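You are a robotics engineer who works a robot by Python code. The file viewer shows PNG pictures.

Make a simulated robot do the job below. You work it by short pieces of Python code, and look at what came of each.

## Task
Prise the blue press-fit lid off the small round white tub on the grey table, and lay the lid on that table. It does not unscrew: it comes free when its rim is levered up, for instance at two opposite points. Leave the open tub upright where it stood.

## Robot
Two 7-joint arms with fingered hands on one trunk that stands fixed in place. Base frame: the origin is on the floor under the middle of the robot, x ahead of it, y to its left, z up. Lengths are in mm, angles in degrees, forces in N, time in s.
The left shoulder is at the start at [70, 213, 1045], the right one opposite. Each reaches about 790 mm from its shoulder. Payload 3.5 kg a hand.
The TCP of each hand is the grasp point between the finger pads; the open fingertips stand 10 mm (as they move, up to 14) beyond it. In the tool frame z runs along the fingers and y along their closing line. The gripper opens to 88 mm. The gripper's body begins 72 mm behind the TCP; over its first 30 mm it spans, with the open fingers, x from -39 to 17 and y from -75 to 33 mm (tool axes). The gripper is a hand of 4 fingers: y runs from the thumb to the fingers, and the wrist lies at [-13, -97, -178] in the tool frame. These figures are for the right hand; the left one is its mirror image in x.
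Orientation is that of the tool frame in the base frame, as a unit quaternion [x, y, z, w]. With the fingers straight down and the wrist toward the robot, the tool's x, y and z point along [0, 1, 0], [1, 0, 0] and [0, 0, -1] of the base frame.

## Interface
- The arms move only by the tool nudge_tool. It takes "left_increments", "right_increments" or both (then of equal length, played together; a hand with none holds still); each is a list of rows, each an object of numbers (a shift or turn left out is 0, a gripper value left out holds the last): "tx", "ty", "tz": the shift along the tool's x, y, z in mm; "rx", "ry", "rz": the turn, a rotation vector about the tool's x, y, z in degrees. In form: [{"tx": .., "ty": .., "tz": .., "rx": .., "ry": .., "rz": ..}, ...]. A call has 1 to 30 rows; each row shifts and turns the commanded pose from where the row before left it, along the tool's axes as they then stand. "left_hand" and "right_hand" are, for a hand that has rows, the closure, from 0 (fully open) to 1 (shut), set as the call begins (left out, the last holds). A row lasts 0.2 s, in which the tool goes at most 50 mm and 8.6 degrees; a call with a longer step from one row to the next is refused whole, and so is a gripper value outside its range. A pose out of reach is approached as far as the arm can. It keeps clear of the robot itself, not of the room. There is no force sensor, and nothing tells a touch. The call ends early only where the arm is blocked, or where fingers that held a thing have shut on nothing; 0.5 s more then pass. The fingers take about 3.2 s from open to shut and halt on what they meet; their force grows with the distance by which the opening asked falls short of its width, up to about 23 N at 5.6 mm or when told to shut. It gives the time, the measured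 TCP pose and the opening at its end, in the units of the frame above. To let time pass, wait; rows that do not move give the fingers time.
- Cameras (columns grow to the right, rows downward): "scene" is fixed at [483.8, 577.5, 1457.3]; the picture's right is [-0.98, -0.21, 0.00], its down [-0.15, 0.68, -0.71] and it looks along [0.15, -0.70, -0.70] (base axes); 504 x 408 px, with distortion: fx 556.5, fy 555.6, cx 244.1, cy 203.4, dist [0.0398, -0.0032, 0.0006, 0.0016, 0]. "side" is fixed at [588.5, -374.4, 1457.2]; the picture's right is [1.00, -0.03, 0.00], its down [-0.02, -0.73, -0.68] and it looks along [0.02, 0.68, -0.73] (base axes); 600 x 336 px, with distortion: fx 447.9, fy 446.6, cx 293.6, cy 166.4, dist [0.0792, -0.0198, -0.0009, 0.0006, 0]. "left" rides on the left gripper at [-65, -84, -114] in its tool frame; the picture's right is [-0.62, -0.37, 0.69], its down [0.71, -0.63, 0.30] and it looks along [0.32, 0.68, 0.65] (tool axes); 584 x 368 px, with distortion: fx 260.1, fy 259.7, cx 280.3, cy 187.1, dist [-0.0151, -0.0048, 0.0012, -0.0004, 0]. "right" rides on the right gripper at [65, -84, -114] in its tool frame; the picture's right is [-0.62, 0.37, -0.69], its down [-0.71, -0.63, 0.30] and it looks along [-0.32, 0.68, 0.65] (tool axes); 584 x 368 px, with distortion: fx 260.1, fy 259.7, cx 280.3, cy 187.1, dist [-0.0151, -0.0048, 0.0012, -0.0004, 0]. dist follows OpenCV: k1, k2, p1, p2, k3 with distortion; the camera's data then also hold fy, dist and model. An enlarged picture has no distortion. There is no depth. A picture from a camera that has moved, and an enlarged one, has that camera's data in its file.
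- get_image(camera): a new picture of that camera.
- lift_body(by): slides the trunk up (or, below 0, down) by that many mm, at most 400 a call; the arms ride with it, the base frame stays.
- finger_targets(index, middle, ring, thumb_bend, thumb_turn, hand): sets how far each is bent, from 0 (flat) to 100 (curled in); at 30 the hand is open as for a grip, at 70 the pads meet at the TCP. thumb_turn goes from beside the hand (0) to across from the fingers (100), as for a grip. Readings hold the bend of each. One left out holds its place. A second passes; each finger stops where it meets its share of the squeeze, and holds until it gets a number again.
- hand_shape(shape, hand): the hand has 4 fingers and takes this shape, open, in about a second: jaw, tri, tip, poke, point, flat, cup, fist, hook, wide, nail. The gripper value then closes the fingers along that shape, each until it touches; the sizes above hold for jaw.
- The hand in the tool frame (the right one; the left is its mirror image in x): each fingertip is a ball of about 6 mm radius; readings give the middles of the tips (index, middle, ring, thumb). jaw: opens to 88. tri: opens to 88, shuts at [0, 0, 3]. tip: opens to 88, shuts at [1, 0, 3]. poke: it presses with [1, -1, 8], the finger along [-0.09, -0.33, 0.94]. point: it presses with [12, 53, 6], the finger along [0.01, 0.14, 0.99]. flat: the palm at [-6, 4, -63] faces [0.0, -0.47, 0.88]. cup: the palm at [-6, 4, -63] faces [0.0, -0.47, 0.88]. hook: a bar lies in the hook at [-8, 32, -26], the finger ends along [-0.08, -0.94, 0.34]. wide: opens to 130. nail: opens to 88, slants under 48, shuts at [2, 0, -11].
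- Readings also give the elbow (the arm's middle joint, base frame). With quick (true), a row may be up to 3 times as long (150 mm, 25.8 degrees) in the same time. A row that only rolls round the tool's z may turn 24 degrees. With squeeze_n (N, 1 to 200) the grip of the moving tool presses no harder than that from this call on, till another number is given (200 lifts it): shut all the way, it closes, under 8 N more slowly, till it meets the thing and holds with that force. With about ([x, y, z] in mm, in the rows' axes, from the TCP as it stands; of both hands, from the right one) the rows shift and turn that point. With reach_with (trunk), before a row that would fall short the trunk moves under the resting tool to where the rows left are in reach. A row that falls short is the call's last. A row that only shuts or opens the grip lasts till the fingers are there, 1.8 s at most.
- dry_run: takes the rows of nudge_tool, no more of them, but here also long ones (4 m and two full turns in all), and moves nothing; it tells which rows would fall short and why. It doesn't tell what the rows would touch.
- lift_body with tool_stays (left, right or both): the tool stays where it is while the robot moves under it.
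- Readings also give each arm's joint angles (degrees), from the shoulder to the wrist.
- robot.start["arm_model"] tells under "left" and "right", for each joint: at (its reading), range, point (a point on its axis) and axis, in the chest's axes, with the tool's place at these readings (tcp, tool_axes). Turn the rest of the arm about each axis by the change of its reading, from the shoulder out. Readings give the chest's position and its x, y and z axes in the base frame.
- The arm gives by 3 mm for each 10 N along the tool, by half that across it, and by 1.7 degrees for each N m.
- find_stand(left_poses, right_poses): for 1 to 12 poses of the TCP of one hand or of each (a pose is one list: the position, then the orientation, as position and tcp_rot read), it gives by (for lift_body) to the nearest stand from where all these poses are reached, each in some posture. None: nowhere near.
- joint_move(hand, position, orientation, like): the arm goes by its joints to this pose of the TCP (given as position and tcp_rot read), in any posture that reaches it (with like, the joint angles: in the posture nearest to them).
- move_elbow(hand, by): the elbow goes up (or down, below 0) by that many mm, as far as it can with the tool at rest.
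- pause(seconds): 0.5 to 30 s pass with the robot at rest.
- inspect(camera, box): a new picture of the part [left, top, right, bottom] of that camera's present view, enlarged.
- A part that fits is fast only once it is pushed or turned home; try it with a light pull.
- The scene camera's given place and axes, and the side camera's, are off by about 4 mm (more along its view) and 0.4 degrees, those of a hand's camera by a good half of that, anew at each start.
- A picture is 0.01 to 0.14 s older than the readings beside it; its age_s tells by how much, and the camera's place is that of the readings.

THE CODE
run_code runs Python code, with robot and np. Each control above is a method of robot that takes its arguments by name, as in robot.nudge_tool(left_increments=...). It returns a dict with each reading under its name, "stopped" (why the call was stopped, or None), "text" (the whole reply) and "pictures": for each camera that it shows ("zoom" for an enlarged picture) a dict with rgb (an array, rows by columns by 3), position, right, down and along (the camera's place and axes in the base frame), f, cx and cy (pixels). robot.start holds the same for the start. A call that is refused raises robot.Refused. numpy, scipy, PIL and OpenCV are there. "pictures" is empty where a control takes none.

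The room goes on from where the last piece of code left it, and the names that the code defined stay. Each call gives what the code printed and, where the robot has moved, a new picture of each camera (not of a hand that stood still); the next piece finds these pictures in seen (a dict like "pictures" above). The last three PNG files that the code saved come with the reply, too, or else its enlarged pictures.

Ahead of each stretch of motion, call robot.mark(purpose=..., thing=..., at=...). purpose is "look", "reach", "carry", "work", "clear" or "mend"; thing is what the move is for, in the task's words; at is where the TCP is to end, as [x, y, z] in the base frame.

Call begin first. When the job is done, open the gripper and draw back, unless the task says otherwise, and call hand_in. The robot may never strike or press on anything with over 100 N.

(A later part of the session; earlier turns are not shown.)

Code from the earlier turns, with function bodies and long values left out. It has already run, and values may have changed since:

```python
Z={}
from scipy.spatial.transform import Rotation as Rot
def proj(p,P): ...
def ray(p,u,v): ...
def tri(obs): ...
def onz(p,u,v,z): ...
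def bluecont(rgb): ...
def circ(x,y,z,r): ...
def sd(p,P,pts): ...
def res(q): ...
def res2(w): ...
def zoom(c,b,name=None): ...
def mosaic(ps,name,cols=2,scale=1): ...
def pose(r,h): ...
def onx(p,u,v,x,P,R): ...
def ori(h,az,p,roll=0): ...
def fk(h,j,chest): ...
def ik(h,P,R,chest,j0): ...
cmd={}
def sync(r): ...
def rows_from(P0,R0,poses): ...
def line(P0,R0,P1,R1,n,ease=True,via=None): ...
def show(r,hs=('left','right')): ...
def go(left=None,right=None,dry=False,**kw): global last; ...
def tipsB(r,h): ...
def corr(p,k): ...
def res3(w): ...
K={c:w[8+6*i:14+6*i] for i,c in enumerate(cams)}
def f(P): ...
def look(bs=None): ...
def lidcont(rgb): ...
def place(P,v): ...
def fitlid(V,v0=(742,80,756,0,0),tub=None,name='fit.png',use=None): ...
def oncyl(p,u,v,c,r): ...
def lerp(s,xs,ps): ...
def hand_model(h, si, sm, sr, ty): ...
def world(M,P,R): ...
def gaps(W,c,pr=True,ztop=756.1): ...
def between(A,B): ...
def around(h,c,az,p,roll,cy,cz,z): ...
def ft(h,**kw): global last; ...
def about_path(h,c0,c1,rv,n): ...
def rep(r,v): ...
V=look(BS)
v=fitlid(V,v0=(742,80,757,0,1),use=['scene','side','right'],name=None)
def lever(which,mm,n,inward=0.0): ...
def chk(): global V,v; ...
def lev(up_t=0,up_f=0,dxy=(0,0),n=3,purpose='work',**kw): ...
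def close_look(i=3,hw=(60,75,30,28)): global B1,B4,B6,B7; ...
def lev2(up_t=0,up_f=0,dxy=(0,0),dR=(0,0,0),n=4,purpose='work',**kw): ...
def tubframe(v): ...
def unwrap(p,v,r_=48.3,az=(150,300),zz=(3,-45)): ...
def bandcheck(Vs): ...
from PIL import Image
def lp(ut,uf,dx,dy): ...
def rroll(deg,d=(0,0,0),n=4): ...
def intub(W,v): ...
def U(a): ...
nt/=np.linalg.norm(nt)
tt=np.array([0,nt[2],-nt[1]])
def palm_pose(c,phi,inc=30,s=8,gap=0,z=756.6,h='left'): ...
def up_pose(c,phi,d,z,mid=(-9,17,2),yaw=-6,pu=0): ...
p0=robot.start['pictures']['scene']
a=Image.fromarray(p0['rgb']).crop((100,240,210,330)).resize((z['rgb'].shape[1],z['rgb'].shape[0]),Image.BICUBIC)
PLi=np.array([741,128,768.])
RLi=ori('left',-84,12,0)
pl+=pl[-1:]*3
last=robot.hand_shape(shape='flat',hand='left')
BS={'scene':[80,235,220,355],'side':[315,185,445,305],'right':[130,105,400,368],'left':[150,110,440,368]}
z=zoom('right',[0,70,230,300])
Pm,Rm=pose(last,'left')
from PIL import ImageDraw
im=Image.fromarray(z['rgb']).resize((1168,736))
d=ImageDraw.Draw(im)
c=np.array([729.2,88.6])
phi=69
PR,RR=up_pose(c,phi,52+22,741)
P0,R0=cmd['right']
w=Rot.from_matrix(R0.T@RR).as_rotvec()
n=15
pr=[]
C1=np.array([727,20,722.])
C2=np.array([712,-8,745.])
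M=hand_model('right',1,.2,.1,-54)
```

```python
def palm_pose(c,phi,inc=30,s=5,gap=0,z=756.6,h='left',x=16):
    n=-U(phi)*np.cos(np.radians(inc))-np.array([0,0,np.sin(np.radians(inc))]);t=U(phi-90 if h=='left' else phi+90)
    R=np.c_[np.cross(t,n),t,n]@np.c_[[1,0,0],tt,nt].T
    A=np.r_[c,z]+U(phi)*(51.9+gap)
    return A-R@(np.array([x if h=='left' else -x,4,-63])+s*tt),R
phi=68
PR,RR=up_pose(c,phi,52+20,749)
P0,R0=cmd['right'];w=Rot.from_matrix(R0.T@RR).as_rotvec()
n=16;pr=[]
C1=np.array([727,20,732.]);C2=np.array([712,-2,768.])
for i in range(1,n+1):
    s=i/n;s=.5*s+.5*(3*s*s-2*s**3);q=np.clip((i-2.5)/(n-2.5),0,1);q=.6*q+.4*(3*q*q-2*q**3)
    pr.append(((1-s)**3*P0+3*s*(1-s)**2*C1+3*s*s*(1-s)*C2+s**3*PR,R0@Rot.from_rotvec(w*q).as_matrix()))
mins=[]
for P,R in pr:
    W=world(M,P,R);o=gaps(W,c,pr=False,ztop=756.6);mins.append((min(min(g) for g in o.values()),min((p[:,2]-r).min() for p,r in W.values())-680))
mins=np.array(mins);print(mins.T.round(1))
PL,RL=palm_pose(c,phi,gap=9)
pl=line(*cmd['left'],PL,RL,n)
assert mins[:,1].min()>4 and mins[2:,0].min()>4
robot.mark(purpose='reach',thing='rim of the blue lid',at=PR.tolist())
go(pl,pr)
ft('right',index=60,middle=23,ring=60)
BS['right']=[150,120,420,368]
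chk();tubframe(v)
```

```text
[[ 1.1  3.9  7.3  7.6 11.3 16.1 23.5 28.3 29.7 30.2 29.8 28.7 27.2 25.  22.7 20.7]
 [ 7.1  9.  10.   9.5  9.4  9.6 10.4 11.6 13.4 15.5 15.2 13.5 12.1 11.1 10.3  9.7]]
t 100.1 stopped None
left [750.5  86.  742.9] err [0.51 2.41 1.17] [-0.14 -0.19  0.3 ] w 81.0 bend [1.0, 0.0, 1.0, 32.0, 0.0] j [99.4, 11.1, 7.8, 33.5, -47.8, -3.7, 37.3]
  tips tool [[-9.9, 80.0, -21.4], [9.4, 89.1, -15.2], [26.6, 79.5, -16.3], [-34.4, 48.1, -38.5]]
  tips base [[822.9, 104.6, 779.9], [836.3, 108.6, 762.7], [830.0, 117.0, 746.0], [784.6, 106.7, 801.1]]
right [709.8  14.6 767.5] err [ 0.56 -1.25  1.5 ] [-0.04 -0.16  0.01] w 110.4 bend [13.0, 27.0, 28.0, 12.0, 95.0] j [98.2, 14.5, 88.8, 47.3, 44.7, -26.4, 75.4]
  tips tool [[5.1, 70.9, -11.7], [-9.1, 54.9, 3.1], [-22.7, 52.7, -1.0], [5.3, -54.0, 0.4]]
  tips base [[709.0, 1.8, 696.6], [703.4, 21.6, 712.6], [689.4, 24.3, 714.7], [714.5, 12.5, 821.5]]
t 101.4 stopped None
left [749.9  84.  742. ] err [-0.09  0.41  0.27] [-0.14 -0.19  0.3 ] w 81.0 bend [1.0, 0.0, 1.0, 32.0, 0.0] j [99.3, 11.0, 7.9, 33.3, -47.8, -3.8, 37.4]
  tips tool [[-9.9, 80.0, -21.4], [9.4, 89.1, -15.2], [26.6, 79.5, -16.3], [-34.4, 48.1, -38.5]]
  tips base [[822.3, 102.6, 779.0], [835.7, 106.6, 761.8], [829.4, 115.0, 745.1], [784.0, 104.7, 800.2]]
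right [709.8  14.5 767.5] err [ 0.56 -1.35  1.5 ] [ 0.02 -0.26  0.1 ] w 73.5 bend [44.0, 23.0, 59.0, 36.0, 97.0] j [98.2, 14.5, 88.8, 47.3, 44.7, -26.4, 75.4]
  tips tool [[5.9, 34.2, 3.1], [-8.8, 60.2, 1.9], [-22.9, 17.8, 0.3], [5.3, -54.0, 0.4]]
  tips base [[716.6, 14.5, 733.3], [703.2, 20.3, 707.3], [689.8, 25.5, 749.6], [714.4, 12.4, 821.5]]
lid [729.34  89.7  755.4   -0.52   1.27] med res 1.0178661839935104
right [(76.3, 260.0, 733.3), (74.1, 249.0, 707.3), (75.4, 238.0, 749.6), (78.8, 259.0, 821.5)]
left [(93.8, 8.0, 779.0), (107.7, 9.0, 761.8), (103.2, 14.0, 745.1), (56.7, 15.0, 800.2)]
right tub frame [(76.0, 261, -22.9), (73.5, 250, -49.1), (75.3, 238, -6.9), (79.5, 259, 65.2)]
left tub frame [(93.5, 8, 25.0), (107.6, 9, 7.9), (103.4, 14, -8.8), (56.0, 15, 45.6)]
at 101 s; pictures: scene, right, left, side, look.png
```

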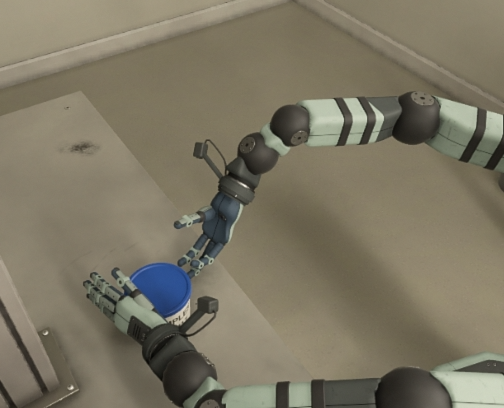

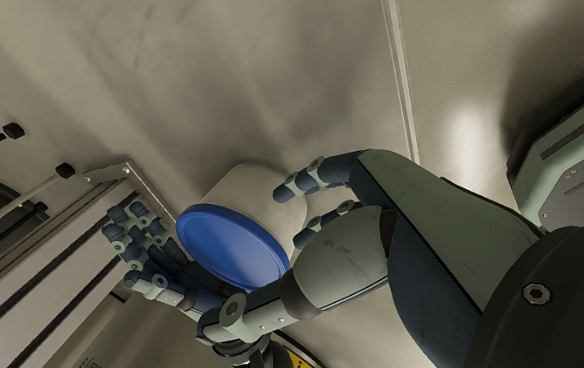

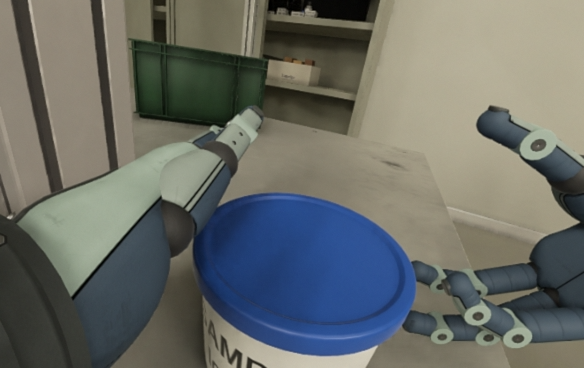

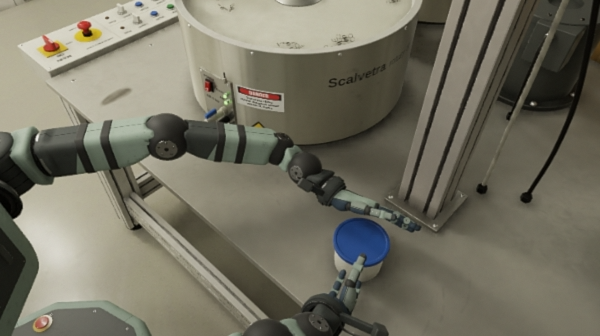

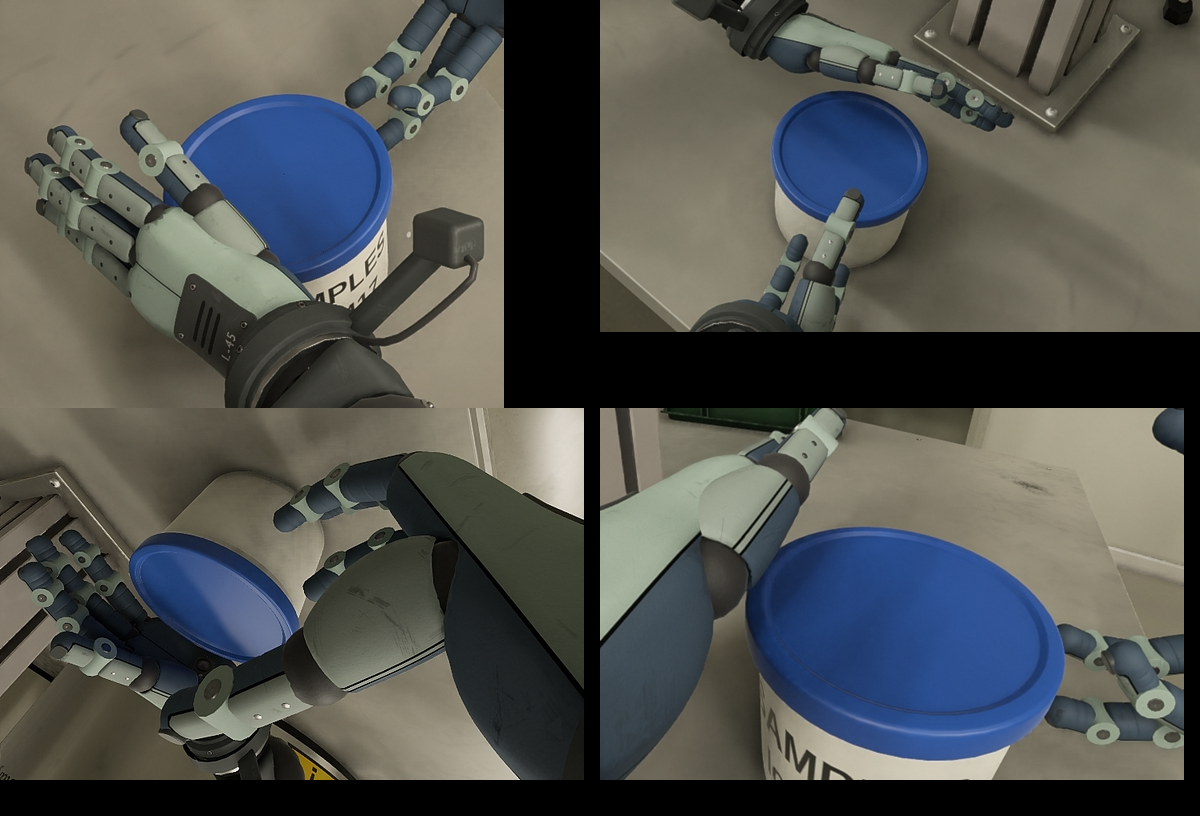

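```python
r=robot.get_image(camera='left');print(r['text'][:900])
z=zoom('left',[330,200,584,368]);mosaic([z],'z.png',cols=1,scale=1.5)
```

```text
taken
at 101 s; pictures: z.png
```

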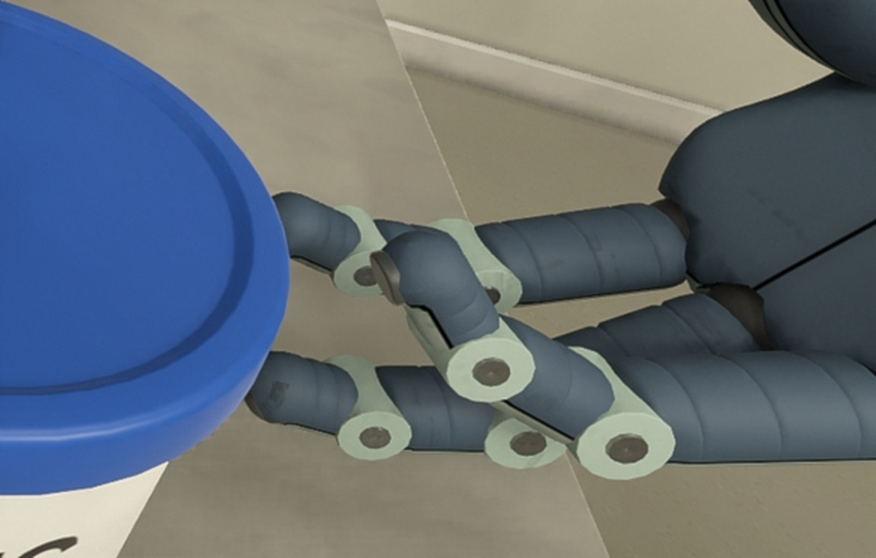

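```python
c=np.array([729.3,89.2])
PR,RR=up_pose(c,phi,52+7,737.5)
PL,RL=palm_pose(c,phi,gap=1)
robot.mark(purpose='reach',thing='rim of the blue lid',at=PR.tolist())
go(line(*cmd['left'],PL,RL,4),line(*cmd['right'],PR,RR,4))
if last['right_bend'][0]<56: ft('right',index=60)
def chk(use=('scene','side','right','left')):
    global V,v
    V=look(BS);v=fitlid(V,v0=v,use=list(use),name=None);tubframe(v)
BS['left']=[170,150,540,368];BS['right']=[140,130,380,330]
chk()
```

```text
t 102.6 stopped None
left [747.7  77.3 743.4] err [0.61 0.53 1.67] [-0.13 -0.05  0.22] w 81.0 bend [1.0, 0.0, 1.0, 32.0, 0.0] j [101.3, 10.4, 7.1, 37.2, -47.3, -1.7, 36.6]
  tips tool [[-9.9, 80.0, -21.4], [9.4, 89.1, -15.2], [26.6, 79.5, -16.3], [-34.4, 48.1, -38.5]]
  tips base [[820.2, 95.8, 780.3], [833.6, 99.7, 763.0], [827.3, 108.2, 746.3], [782.0, 98.0, 801.5]]
right [712.2  28.4 755.2] err [-2.01 -0.11  0.7 ] [ 0.08 -0.35  0.01] w 56.0 bend [60.0, 23.0, 60.0, 37.0, 95.0] j [97.1, 11.8, 87.9, 44.5, 43.2, -26.5, 75.3]
  tips tool [[4.6, 17.3, 4.4], [-8.8, 60.2, 1.9], [-22.9, 17.8, 0.3], [5.3, -54.0, 0.4]]
  tips base [[718.4, 30.1, 737.9], [705.7, 34.3, 695.0], [692.2, 39.4, 737.3], [716.7, 26.2, 809.2]]
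lid [728.87  90.28 754.24   0.07   0.44] med res 1.9954905915524932
right tub frame [(61.0, 260, -16.2), (60.7, 247, -59.2), (62.7, 234, -16.9), (65.2, 259, 55.1)]
left tub frame [(91.5, 3, 25.9), (105.1, 5, 8.6), (100.0, 10, -8.1), (53.8, 8, 47.2)]
at 103 s; pictures: scene, right, left, side, look.png
```

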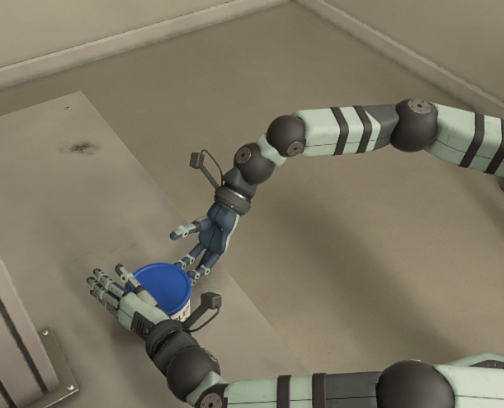

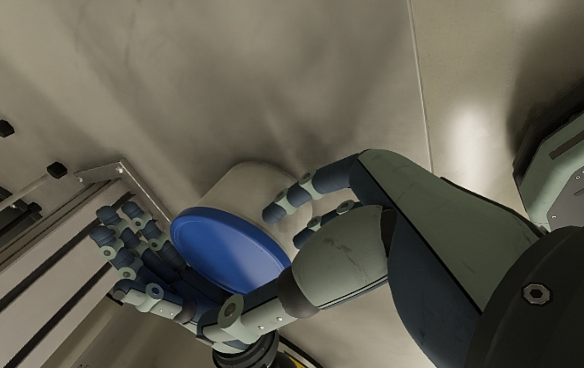

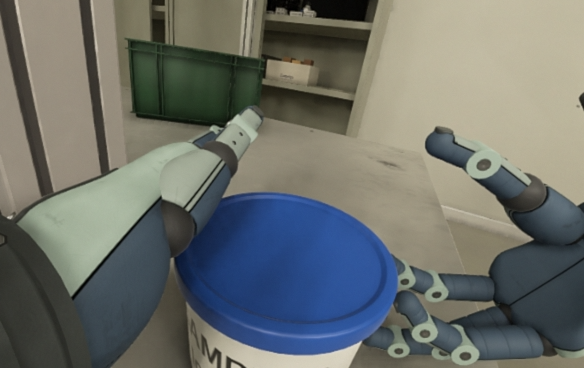

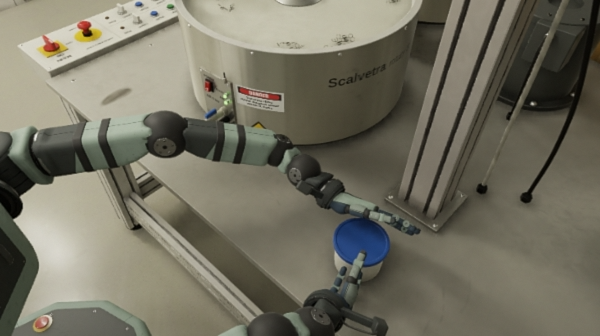

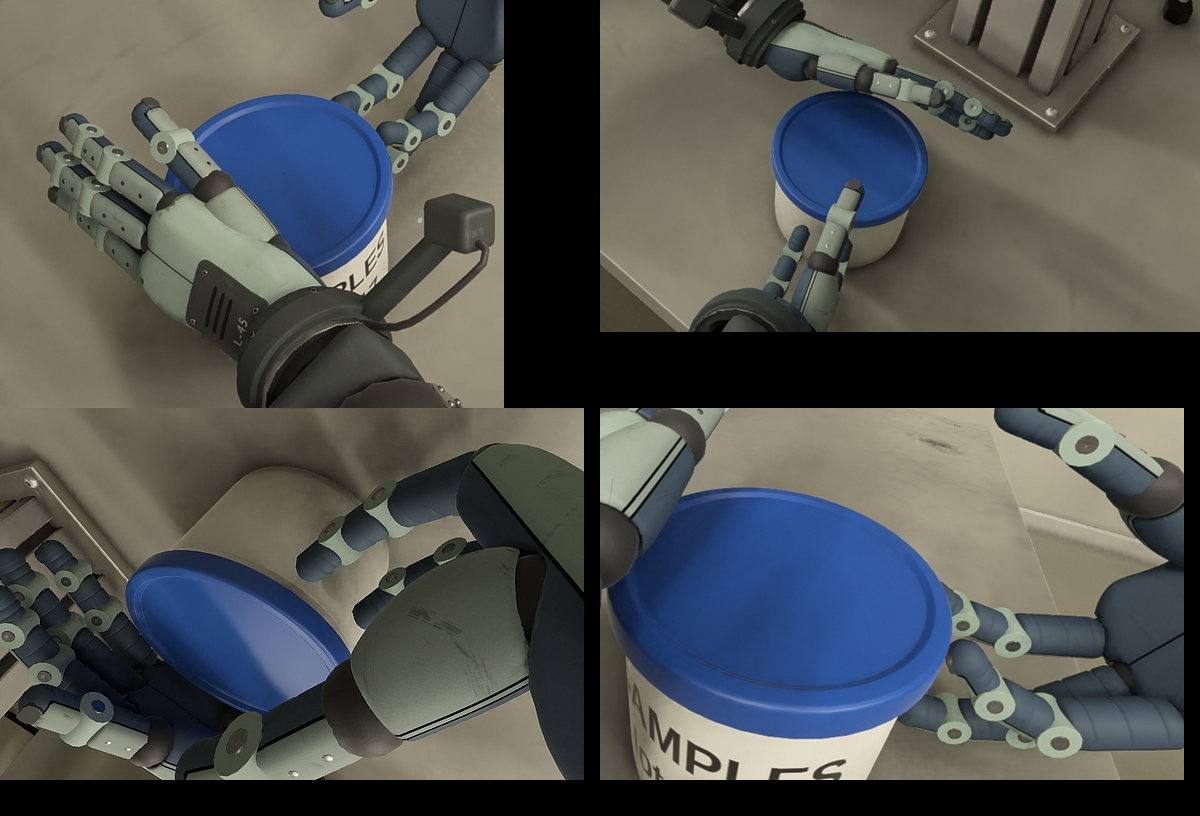

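```python
for cam in('scene','side','right','left'):
    fitlid(V,v0=np.r_[c,756.6,0,.5],use=[cam],name=None)
V_free=V
def mv(fw=0,up=0,pu=0,side=0,yaw=0,lf=0,lup=0,lside=0,n=4,purpose='work',**kw):
    # right: forward, up, pitch-up about the hooks, sideways; left: forward, up, sideways
    tr=tipsB(last,'right');P,R=pose(last,'right');b=(tr[0]+tr[2])/2+cmd['right'][0]-P
    pr=about_path('right',b,b+fw*U(phi)+side*U(phi-90)+[0,0,up],U(phi-90)*pu+np.array([0,0,yaw]),n)
    pl=line(*cmd['left'],cmd['left'][0]-lf*U(phi)+lside*U(phi-90)+[0,0,lup],cmd['left'][1],n)
    robot.mark(purpose=purpose,thing='rim of the blue lid',at=pr[-1][0].tolist())
    return go(pl,pr,**kw)
mv(fw=17,up=1,side=1,yaw=-3,lf=8,lup=-2,n=6)
chk(('scene','side'))
```

```text
lid [729.16  89.15 755.53   0.37   0.87] med res 0.4811292372879513
lid [729.8   93.61 750.54  -2.47   0.22] med res 0.7808190434603908
lid [730.08  93.24 752.75   0.26  -1.68] med res 1.1078396178633614
lid [729.73  88.99 752.78  -0.42  -0.29] med res 0.5624424008726059
t 104.3 stopped None
left [744.1  75.4 743.8] err [0.01 6.04 4.07] [ 0.21 -0.32  0.43] w 81.0 bend [1.0, 0.0, 1.0, 32.0, 0.0] j [102.4, 10.2, 6.5, 39.3, -47.1, -0.6, 35.8]
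  tips tool [[-9.9, 80.0, -21.4], [9.4, 89.1, -15.2], [26.6, 79.5, -16.3], [-34.4, 48.1, -38.5]]
  tips base [[816.3, 94.0, 781.1], [829.8, 98.0, 763.9], [823.5, 106.5, 747.2], [778.1, 95.9, 802.2]]
right [720.2  38.6 755.3] err [-0.96 -4.94 -0.2 ] [-0.13  0.46  0.43] w 56.4 bend [59.0, 23.0, 61.0, 37.0, 95.0] j [97.3, 8.6, 87.5, 41.0, 43.2, -25.2, 77.6]
  tips tool [[4.9, 17.7, 3.0], [-8.8, 60.2, 1.9], [-23.7, 15.8, -0.5], [5.3, -54.0, 0.4]]
  tips base [[725.8, 38.7, 737.6], [713.1, 44.6, 695.1], [699.4, 50.2, 739.6], [725.4, 36.4, 809.3]]
lid [731.69  94.17 755.4   -1.34   1.96] med res 0.9761405068940299
right tub frame [(55.3, 264, -19.3), (51.1, 251, -61.9), (54.0, 234, -17.6), (59.5, 263, 52.3)]
left tub frame [(84.0, 359, 27.9), (97.9, 2, 11.1), (92.9, 8, -5.5), (45.2, 1, 48.0)]
at 104 s; pictures: scene, right, side, look.png
```

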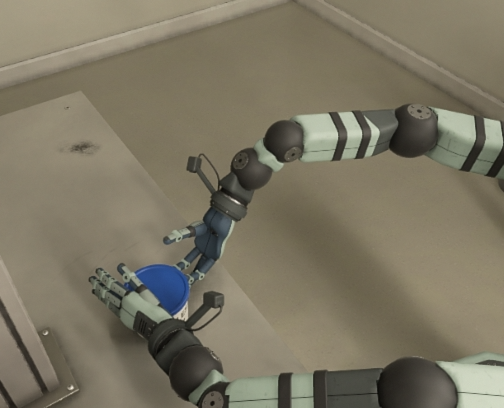

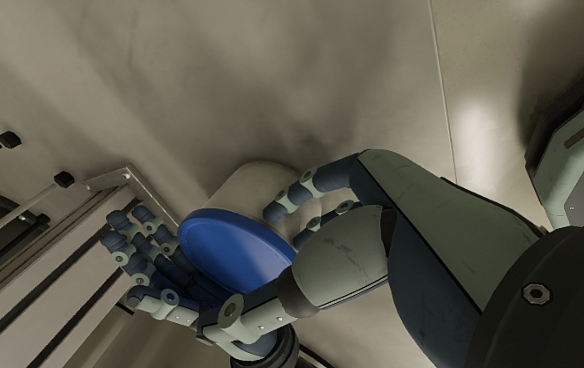

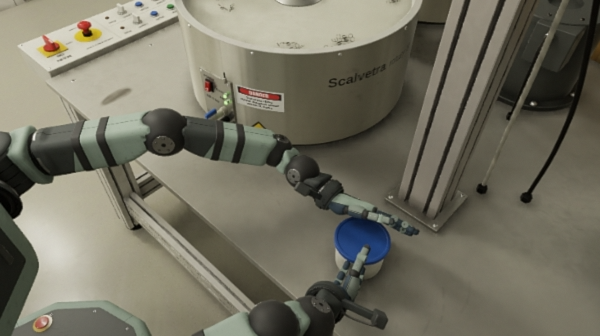

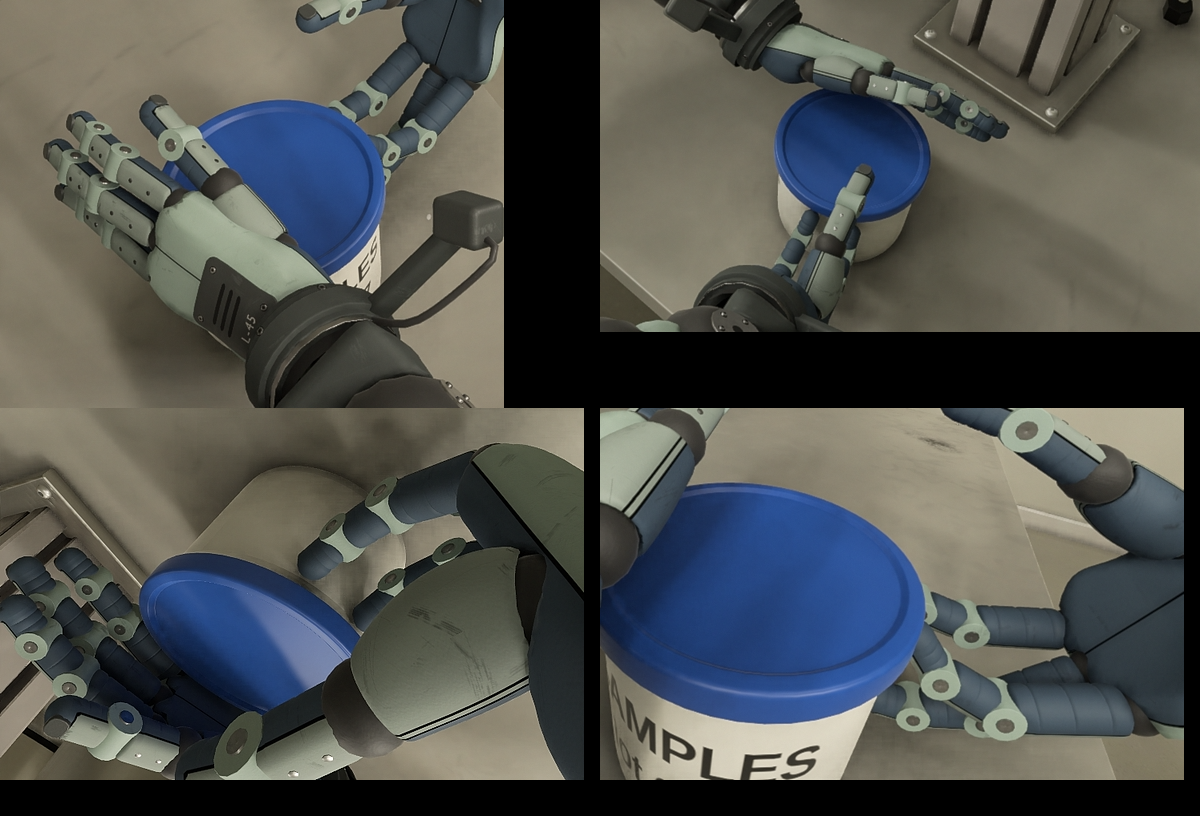

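```python
def cl():
    global Z
    Z=[zoom('right',[235,175,325,260]),zoom('left',[340,240,450,345]),zoom('scene',[160,250,205,290]),zoom('right',[170,215,290,320])]
    mosaic(Z,'close.png',scale=1.3)
cl();V_held=V;Z_held=Z
vr=fitlid(V,v0=v,use=['right'],name=None);tubframe(vr)
vl=fitlid(V,v0=v,use=['left'],name=None);tubframe(vl)
```

```text
lid [731.26  95.45 753.46  -0.06  -1.4 ] med res 1.1886111459635464
right tub frame [(57.1, 264, -15.8), (54.6, 248, -57.7), (55.6, 234, -12.8), (59.3, 266, 55.9)]
left tub frame [(86.0, 359, 24.8), (98.8, 1, 7.2), (92.7, 7, -9.3), (48.4, 0, 47.1)]
lid [731.08  93.08 753.89  -0.59  -0.09] med res 0.40018702277495016
right tub frame [(54.5, 264, -16.8), (51.4, 249, -59.1), (53.3, 233, -14.4), (57.5, 265, 54.8)]
left tub frame [(85.5, 0, 26.4), (98.9, 3, 9.1), (93.4, 8, -7.5), (47.5, 3, 47.8)]
at 104 s; pictures: close.png
```

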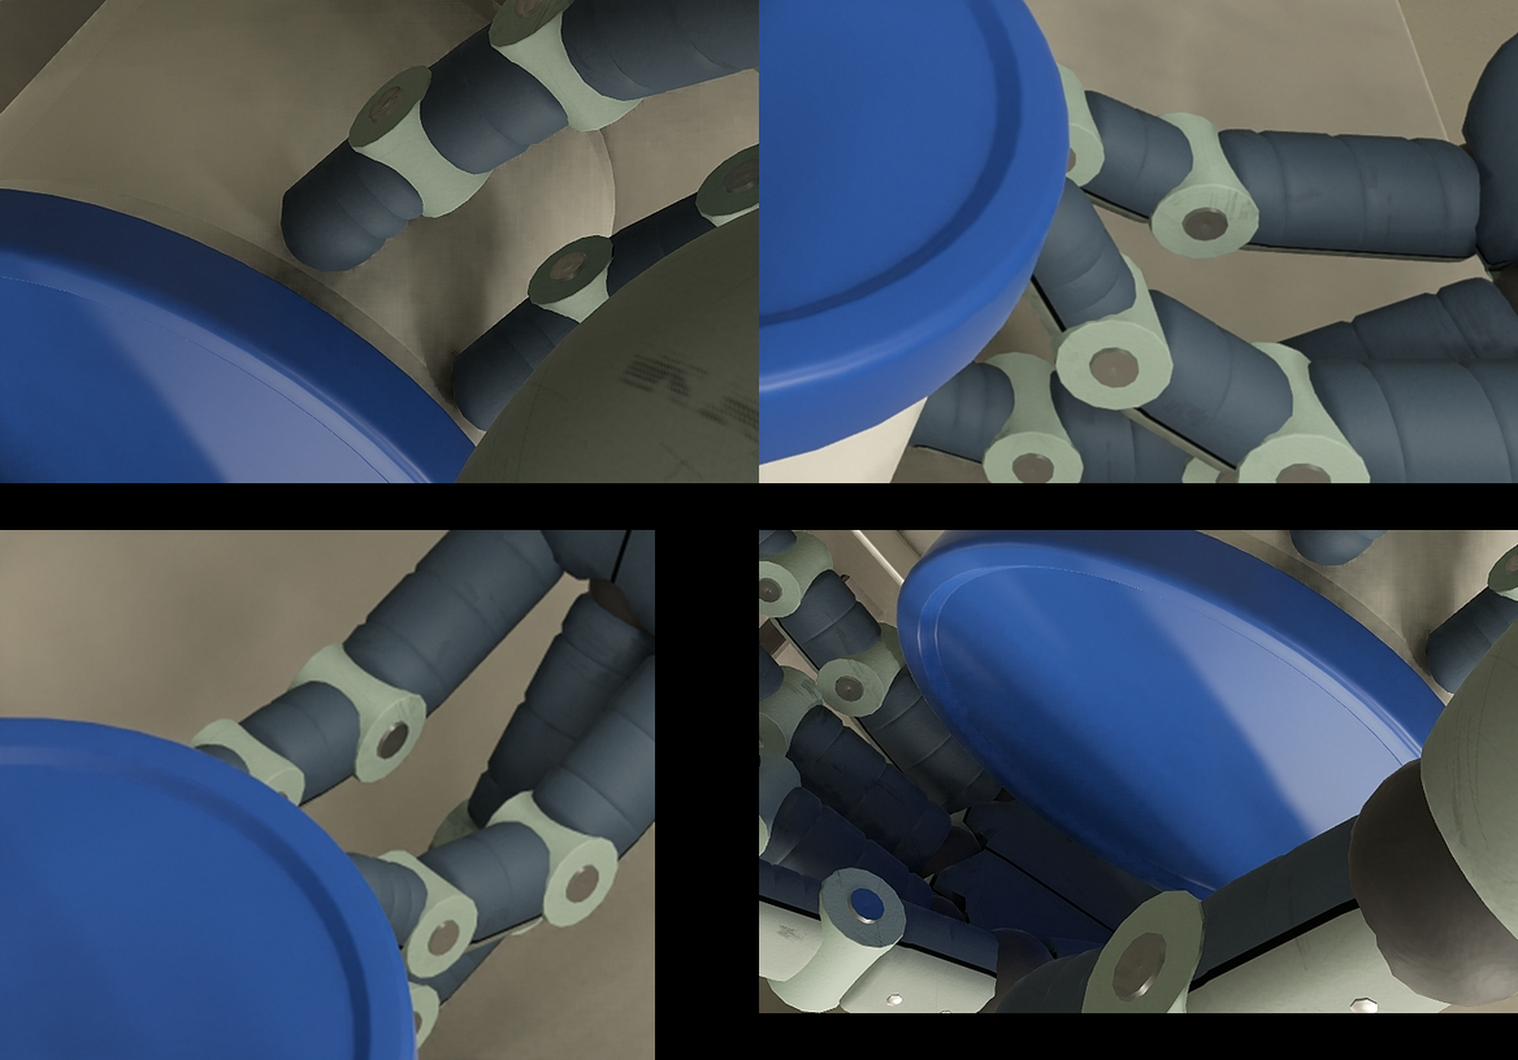

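```python
mv(fw=6,up=8,pu=2,lf=5,lup=-2,n=6)
chk(('scene','left'));cl()
```

```text
t 106.1 stopped None
left [745.1  75.7 743.6] err [ 2.88 10.98  5.87] [ 0.36 -0.55  0.39] w 81.0 bend [1.0, 0.0, 1.0, 32.0, 0.0] j [103.0, 10.1, 6.1, 40.5, -46.9, 0.1, 35.3]
  tips tool [[-9.9, 80.0, -21.4], [9.4, 89.1, -15.2], [26.6, 79.5, -16.3], [-34.4, 48.1, -38.5]]
  tips base [[817.2, 94.1, 781.3], [830.7, 98.2, 764.1], [824.6, 106.8, 747.4], [778.8, 96.0, 802.2]]
right [720.6  39.3 760.3] err [-2.59 -9.27 -3.1 ] [-1.07  0.54 -0.18] w 55.7 bend [61.0, 22.0, 61.0, 37.0, 95.0] j [97.1, 9.2, 88.4, 41.9, 42.5, -24.3, 77.8]
  tips tool [[4.9, 17.7, 3.0], [-9.9, 60.9, 0.8], [-24.2, 17.3, -0.7], [5.3, -54.0, 0.4]]
  tips base [[726.4, 39.6, 742.6], [712.8, 45.9, 699.5], [699.6, 51.5, 743.1], [725.1, 36.2, 814.3]]
lid [733.19  93.46 754.64  -2.07  -0.14] med res 0.8035014452138316
right tub frame [(53.9, 263, -13.9), (50.1, 245, -56.6), (53.5, 231, -12.7), (59.9, 263, 57.6)]
left tub frame [(84.3, 360, 25.7), (97.7, 3, 8.6), (92.3, 8, -7.7), (46.2, 1, 47.1)]
at 106 s; pictures: scene, right, side, look.png, close.png
```

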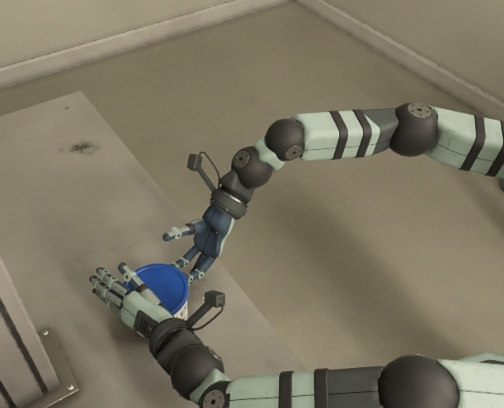

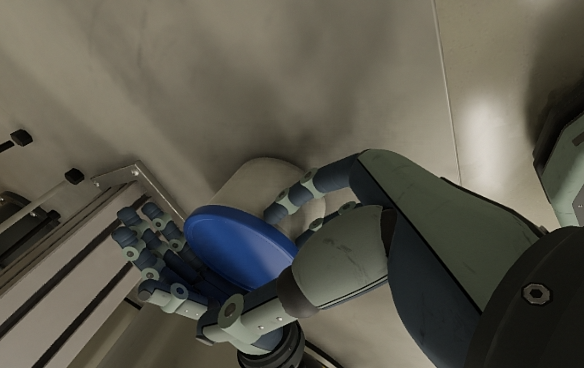

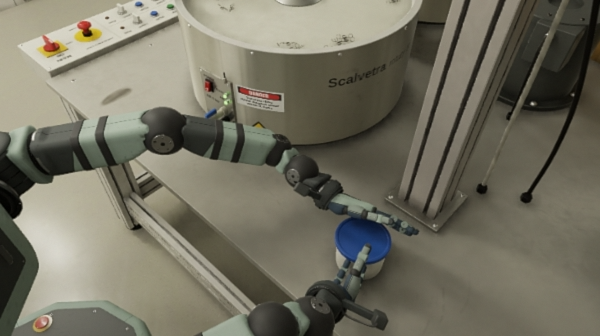

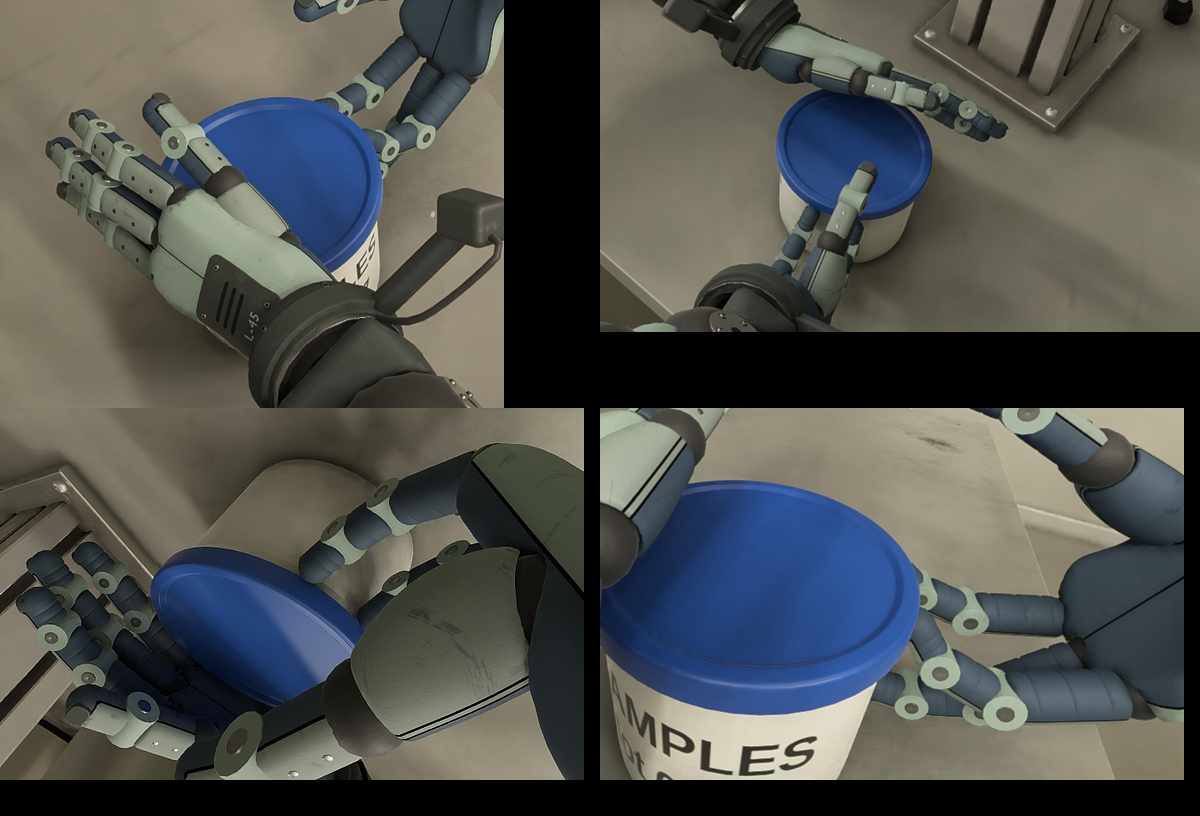

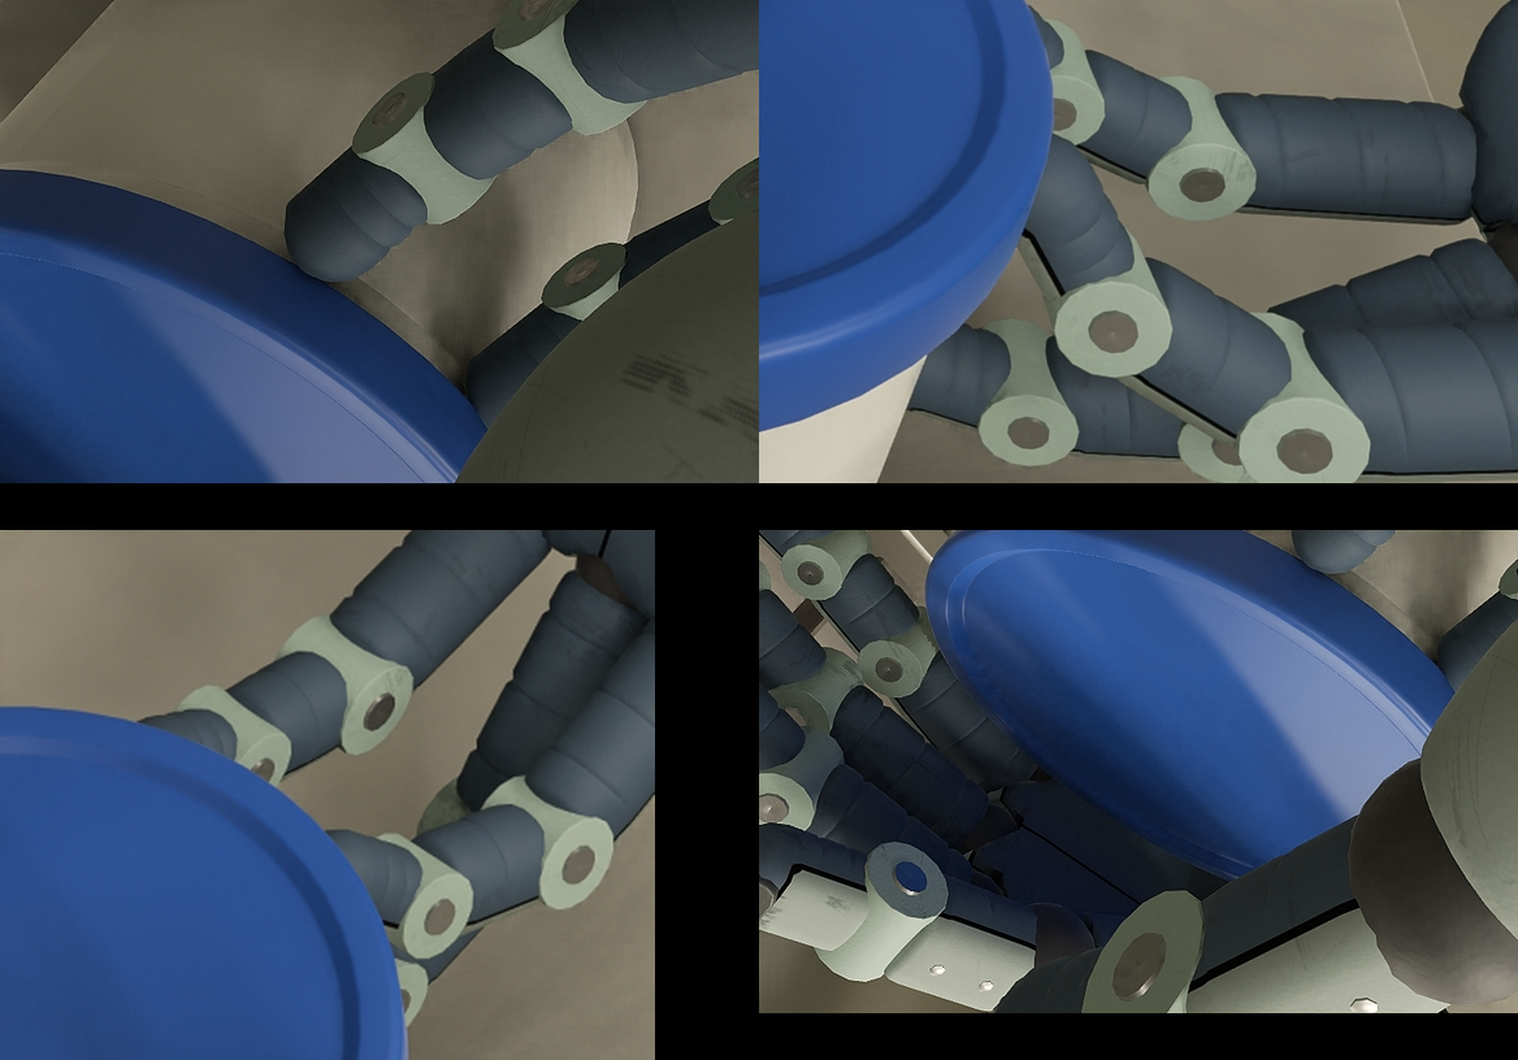

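```python
mv(fw=3.5,up=6,pu=0,lf=3.5,lup=-2,n=5)
chk(('scene','left'));cl()
```

```text
t 107.8 stopped None
left [745.6  75.3 743.9] err [ 4.69 13.83  8.17] [ 0.68 -0.56  0.54] w 81.0 bend [1.0, 0.0, 2.0, 32.0, 0.0] j [103.2, 9.9, 6.0, 40.7, -46.7, 0.3, 35.1]
  tips tool [[-9.9, 80.0, -21.4], [9.4, 89.1, -15.2], [27.3, 79.2, -15.2], [-34.4, 48.1, -38.5]]
  tips base [[817.6, 93.7, 781.7], [831.2, 97.9, 764.6], [825.0, 105.9, 746.8], [779.3, 95.3, 802.6]]
right [722.6  38.8 764.6] err [ -1.9  -13.01  -4.8 ] [-1.51  1.08 -0.07] w 54.3 bend [62.0, 21.0, 61.0, 37.0, 95.0] j [98.1, 8.0, 87.4, 39.6, 43.3, -26.0, 77.9]
  tips tool [[5.8, 15.0, 2.9], [-5.6, 62.4, 1.8], [-21.3, 16.4, 0.7], [5.3, -54.0, 0.4]]
  tips base [[729.0, 38.4, 749.6], [718.4, 43.6, 702.3], [704.6, 50.5, 748.4], [727.7, 36.1, 818.6]]
lid [736.82  93.11 757.83  -5.3   -2.08] med res 0.702886346140065
right tub frame [(54.4, 261, -12.9), (48.9, 245, -59.0), (52.9, 232, -11.9), (62.7, 264, 55.6)]
left tub frame [(81.8, 359, 20.1), (94.6, 3, 2.9), (88.7, 9, -13.8), (44.5, 358, 42.8)]
at 108 s; pictures: scene, right, side, look.png, close.png
```

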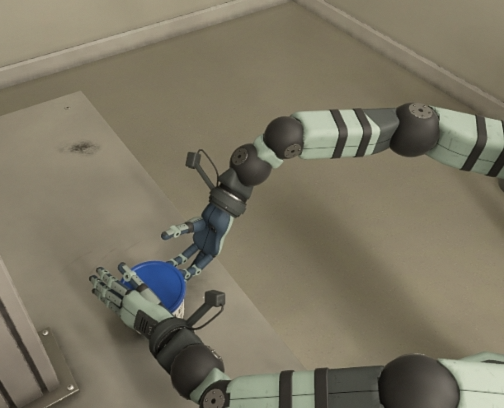

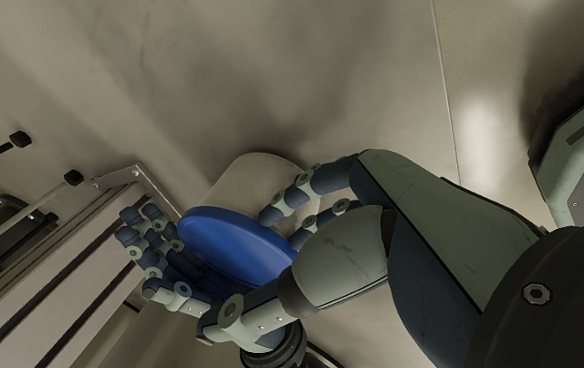

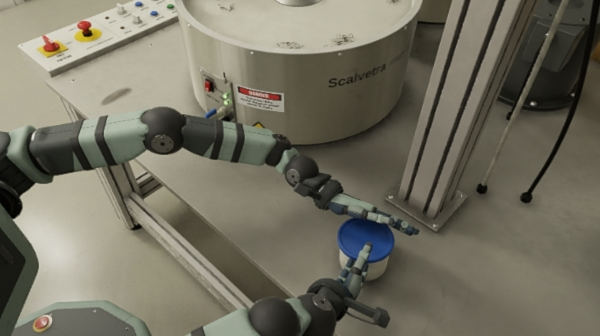

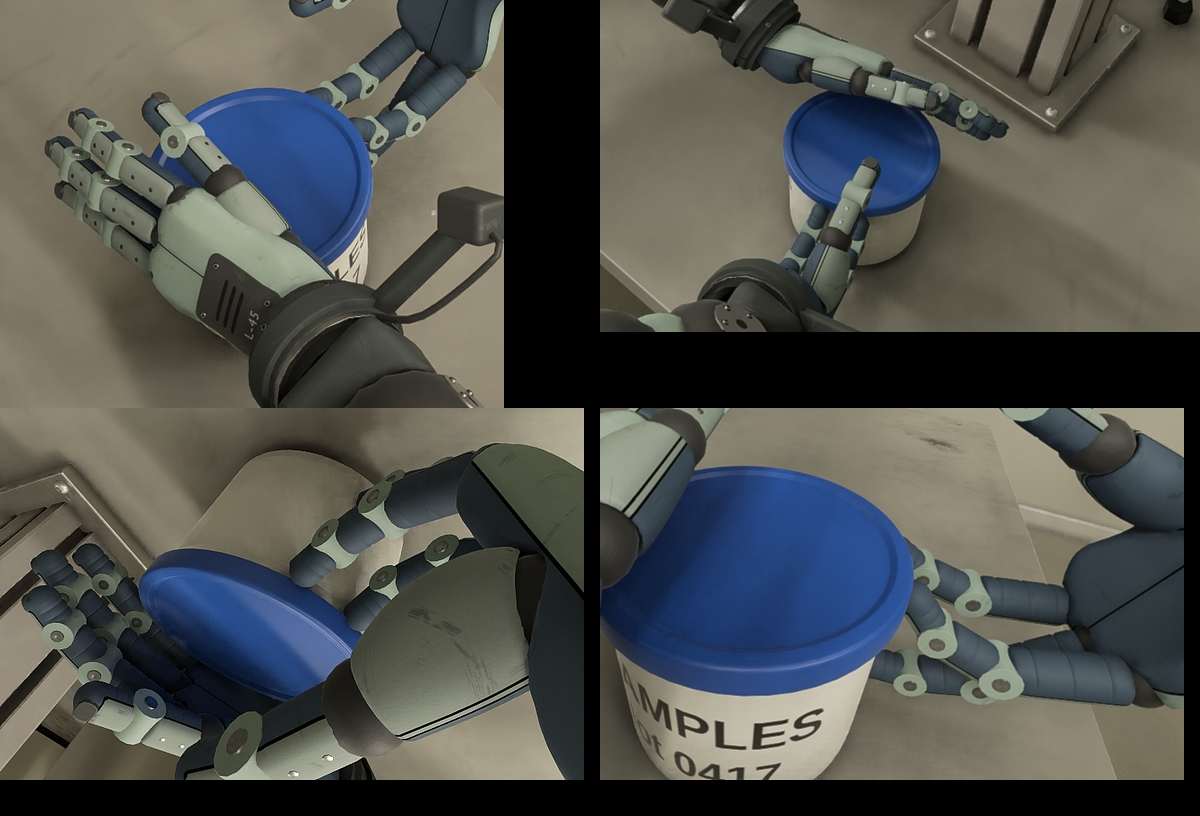

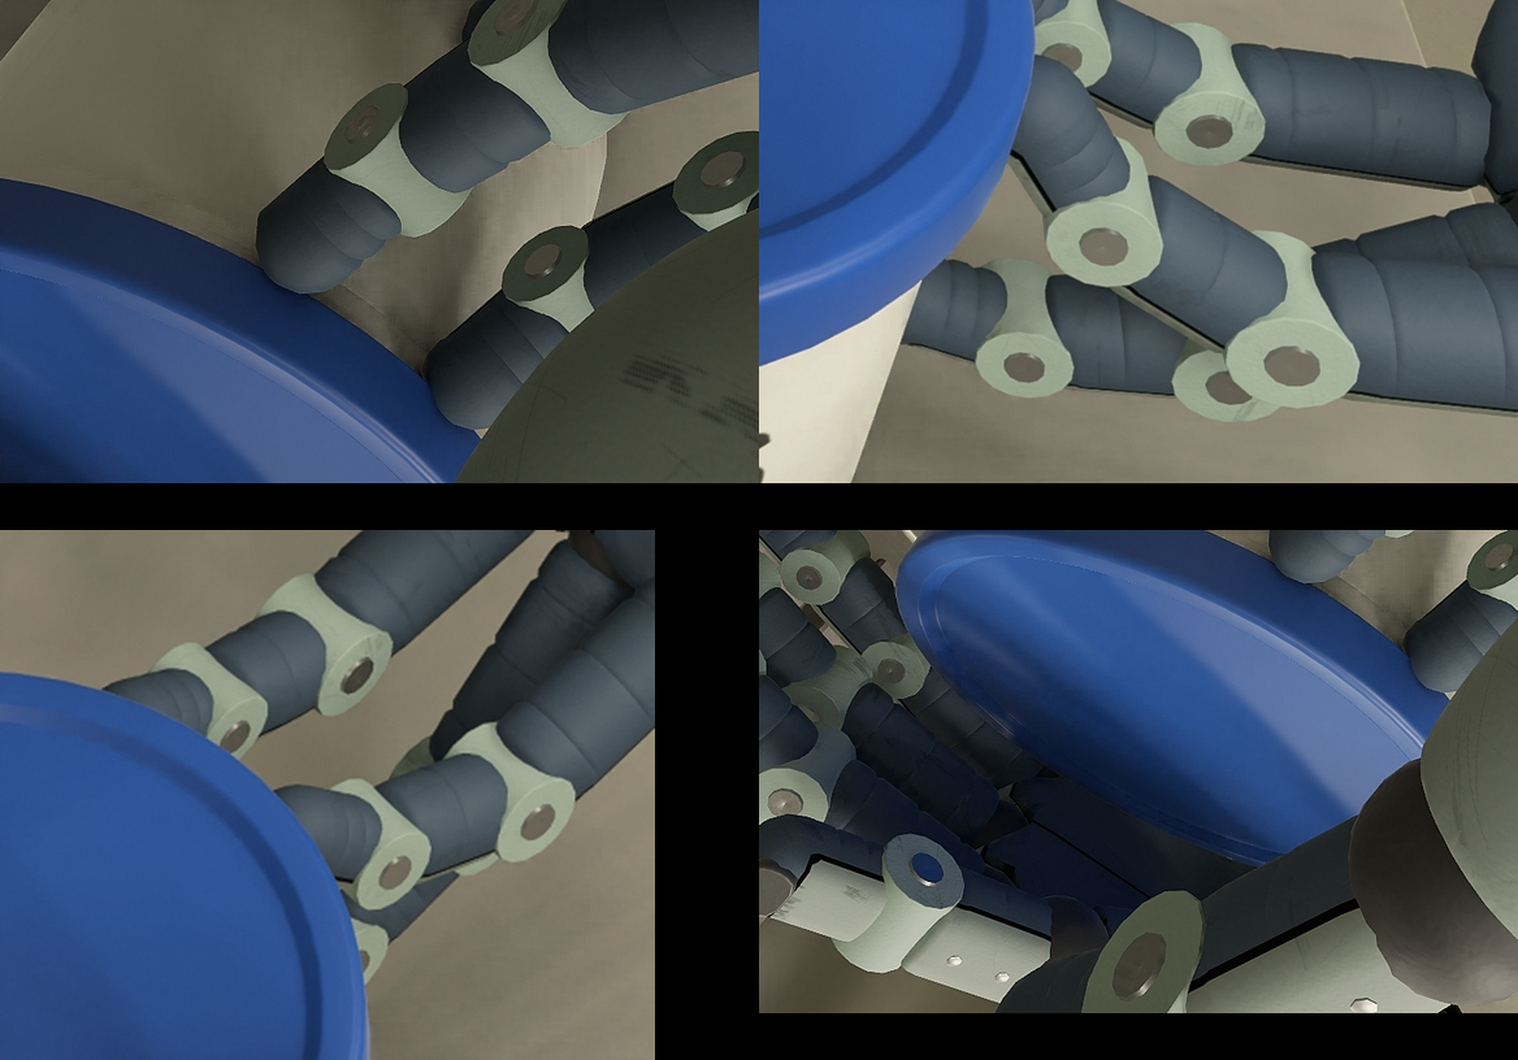

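```python
import cv2
def unw(p,v,a0,a1,r=48,zs=(2,-80),k=5):
    az=np.radians(np.linspace(a0,a1,int((a1-a0)*np.pi/180*r*k)));zz=np.linspace(zs[0],zs[1],int((zs[0]-zs[1])*k))
    A,Zz=np.meshgrid(az,zz);rr=np.interp(Zz,[-76,-14],[44.2,48.2])
    X=Rot.from_rotvec(np.radians([v[3],v[4],0])).apply(np.c_[(rr*np.cos(A)).ravel(),(rr*np.sin(A)).ravel(),Zz.ravel()])+v[:3]
    u=proj(p,X).astype(np.float32);im=cv2.remap(p['rgb'],u[:,0].reshape(A.shape),u[:,1].reshape(A.shape),cv2.INTER_CUBIC)
    for z_ in(-14.6,-30,-45,-60,-75): im[int((zs[0]-z_)*k),::8]=(255,0,0)
    return im
def bc(Vs,cam='left',a=(95,235)):
    out=[]
    for V_ in Vs:
        v_=fitlid(V_,v0=v,use=[cam],name=None);out.append(unw(corr(V_[cam],K[cam]),v_,*a))
    Image.fromarray(np.hstack(out)).save('band.png')
bc([V_held,V])
```

```text
lid [731.08  93.08 753.89  -0.59  -0.09] med res 0.4001867623507796
lid [737.07  92.81 757.53  -5.54  -2.22] med res 0.39302578903384994
at 108 s; pictures: band.png
```

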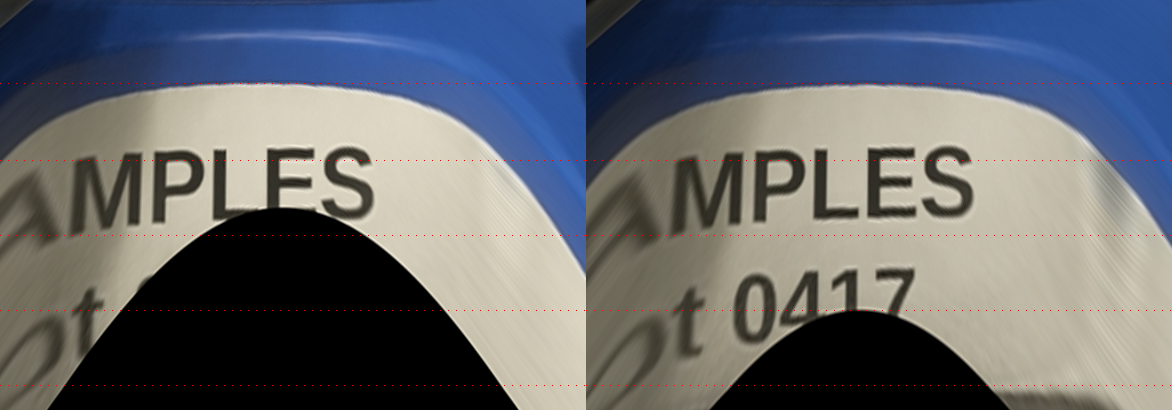

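```python
out=[]
for V_,Z_ in((V_held,Z_held),(V,Z)):
    v_=fitlid(V_,v0=v,use=['right'],name=None)
    im=unw(corr(V_['right'],K['right']),v_,225,345,zs=(2,-80),k=8)
    out.append(np.clip((im.astype(float)-30)*2.2,0,255).astype(np.uint8))
Image.fromarray(np.hstack(out)).save('band.png')
```

```text
lid [731.26  95.45 753.46  -0.06  -1.4 ] med res 1.1885569933752824
lid [753.43 137.23 735.97  -0.56   1.46] med res 5.394495060732776
at 108 s; pictures: band.png
```

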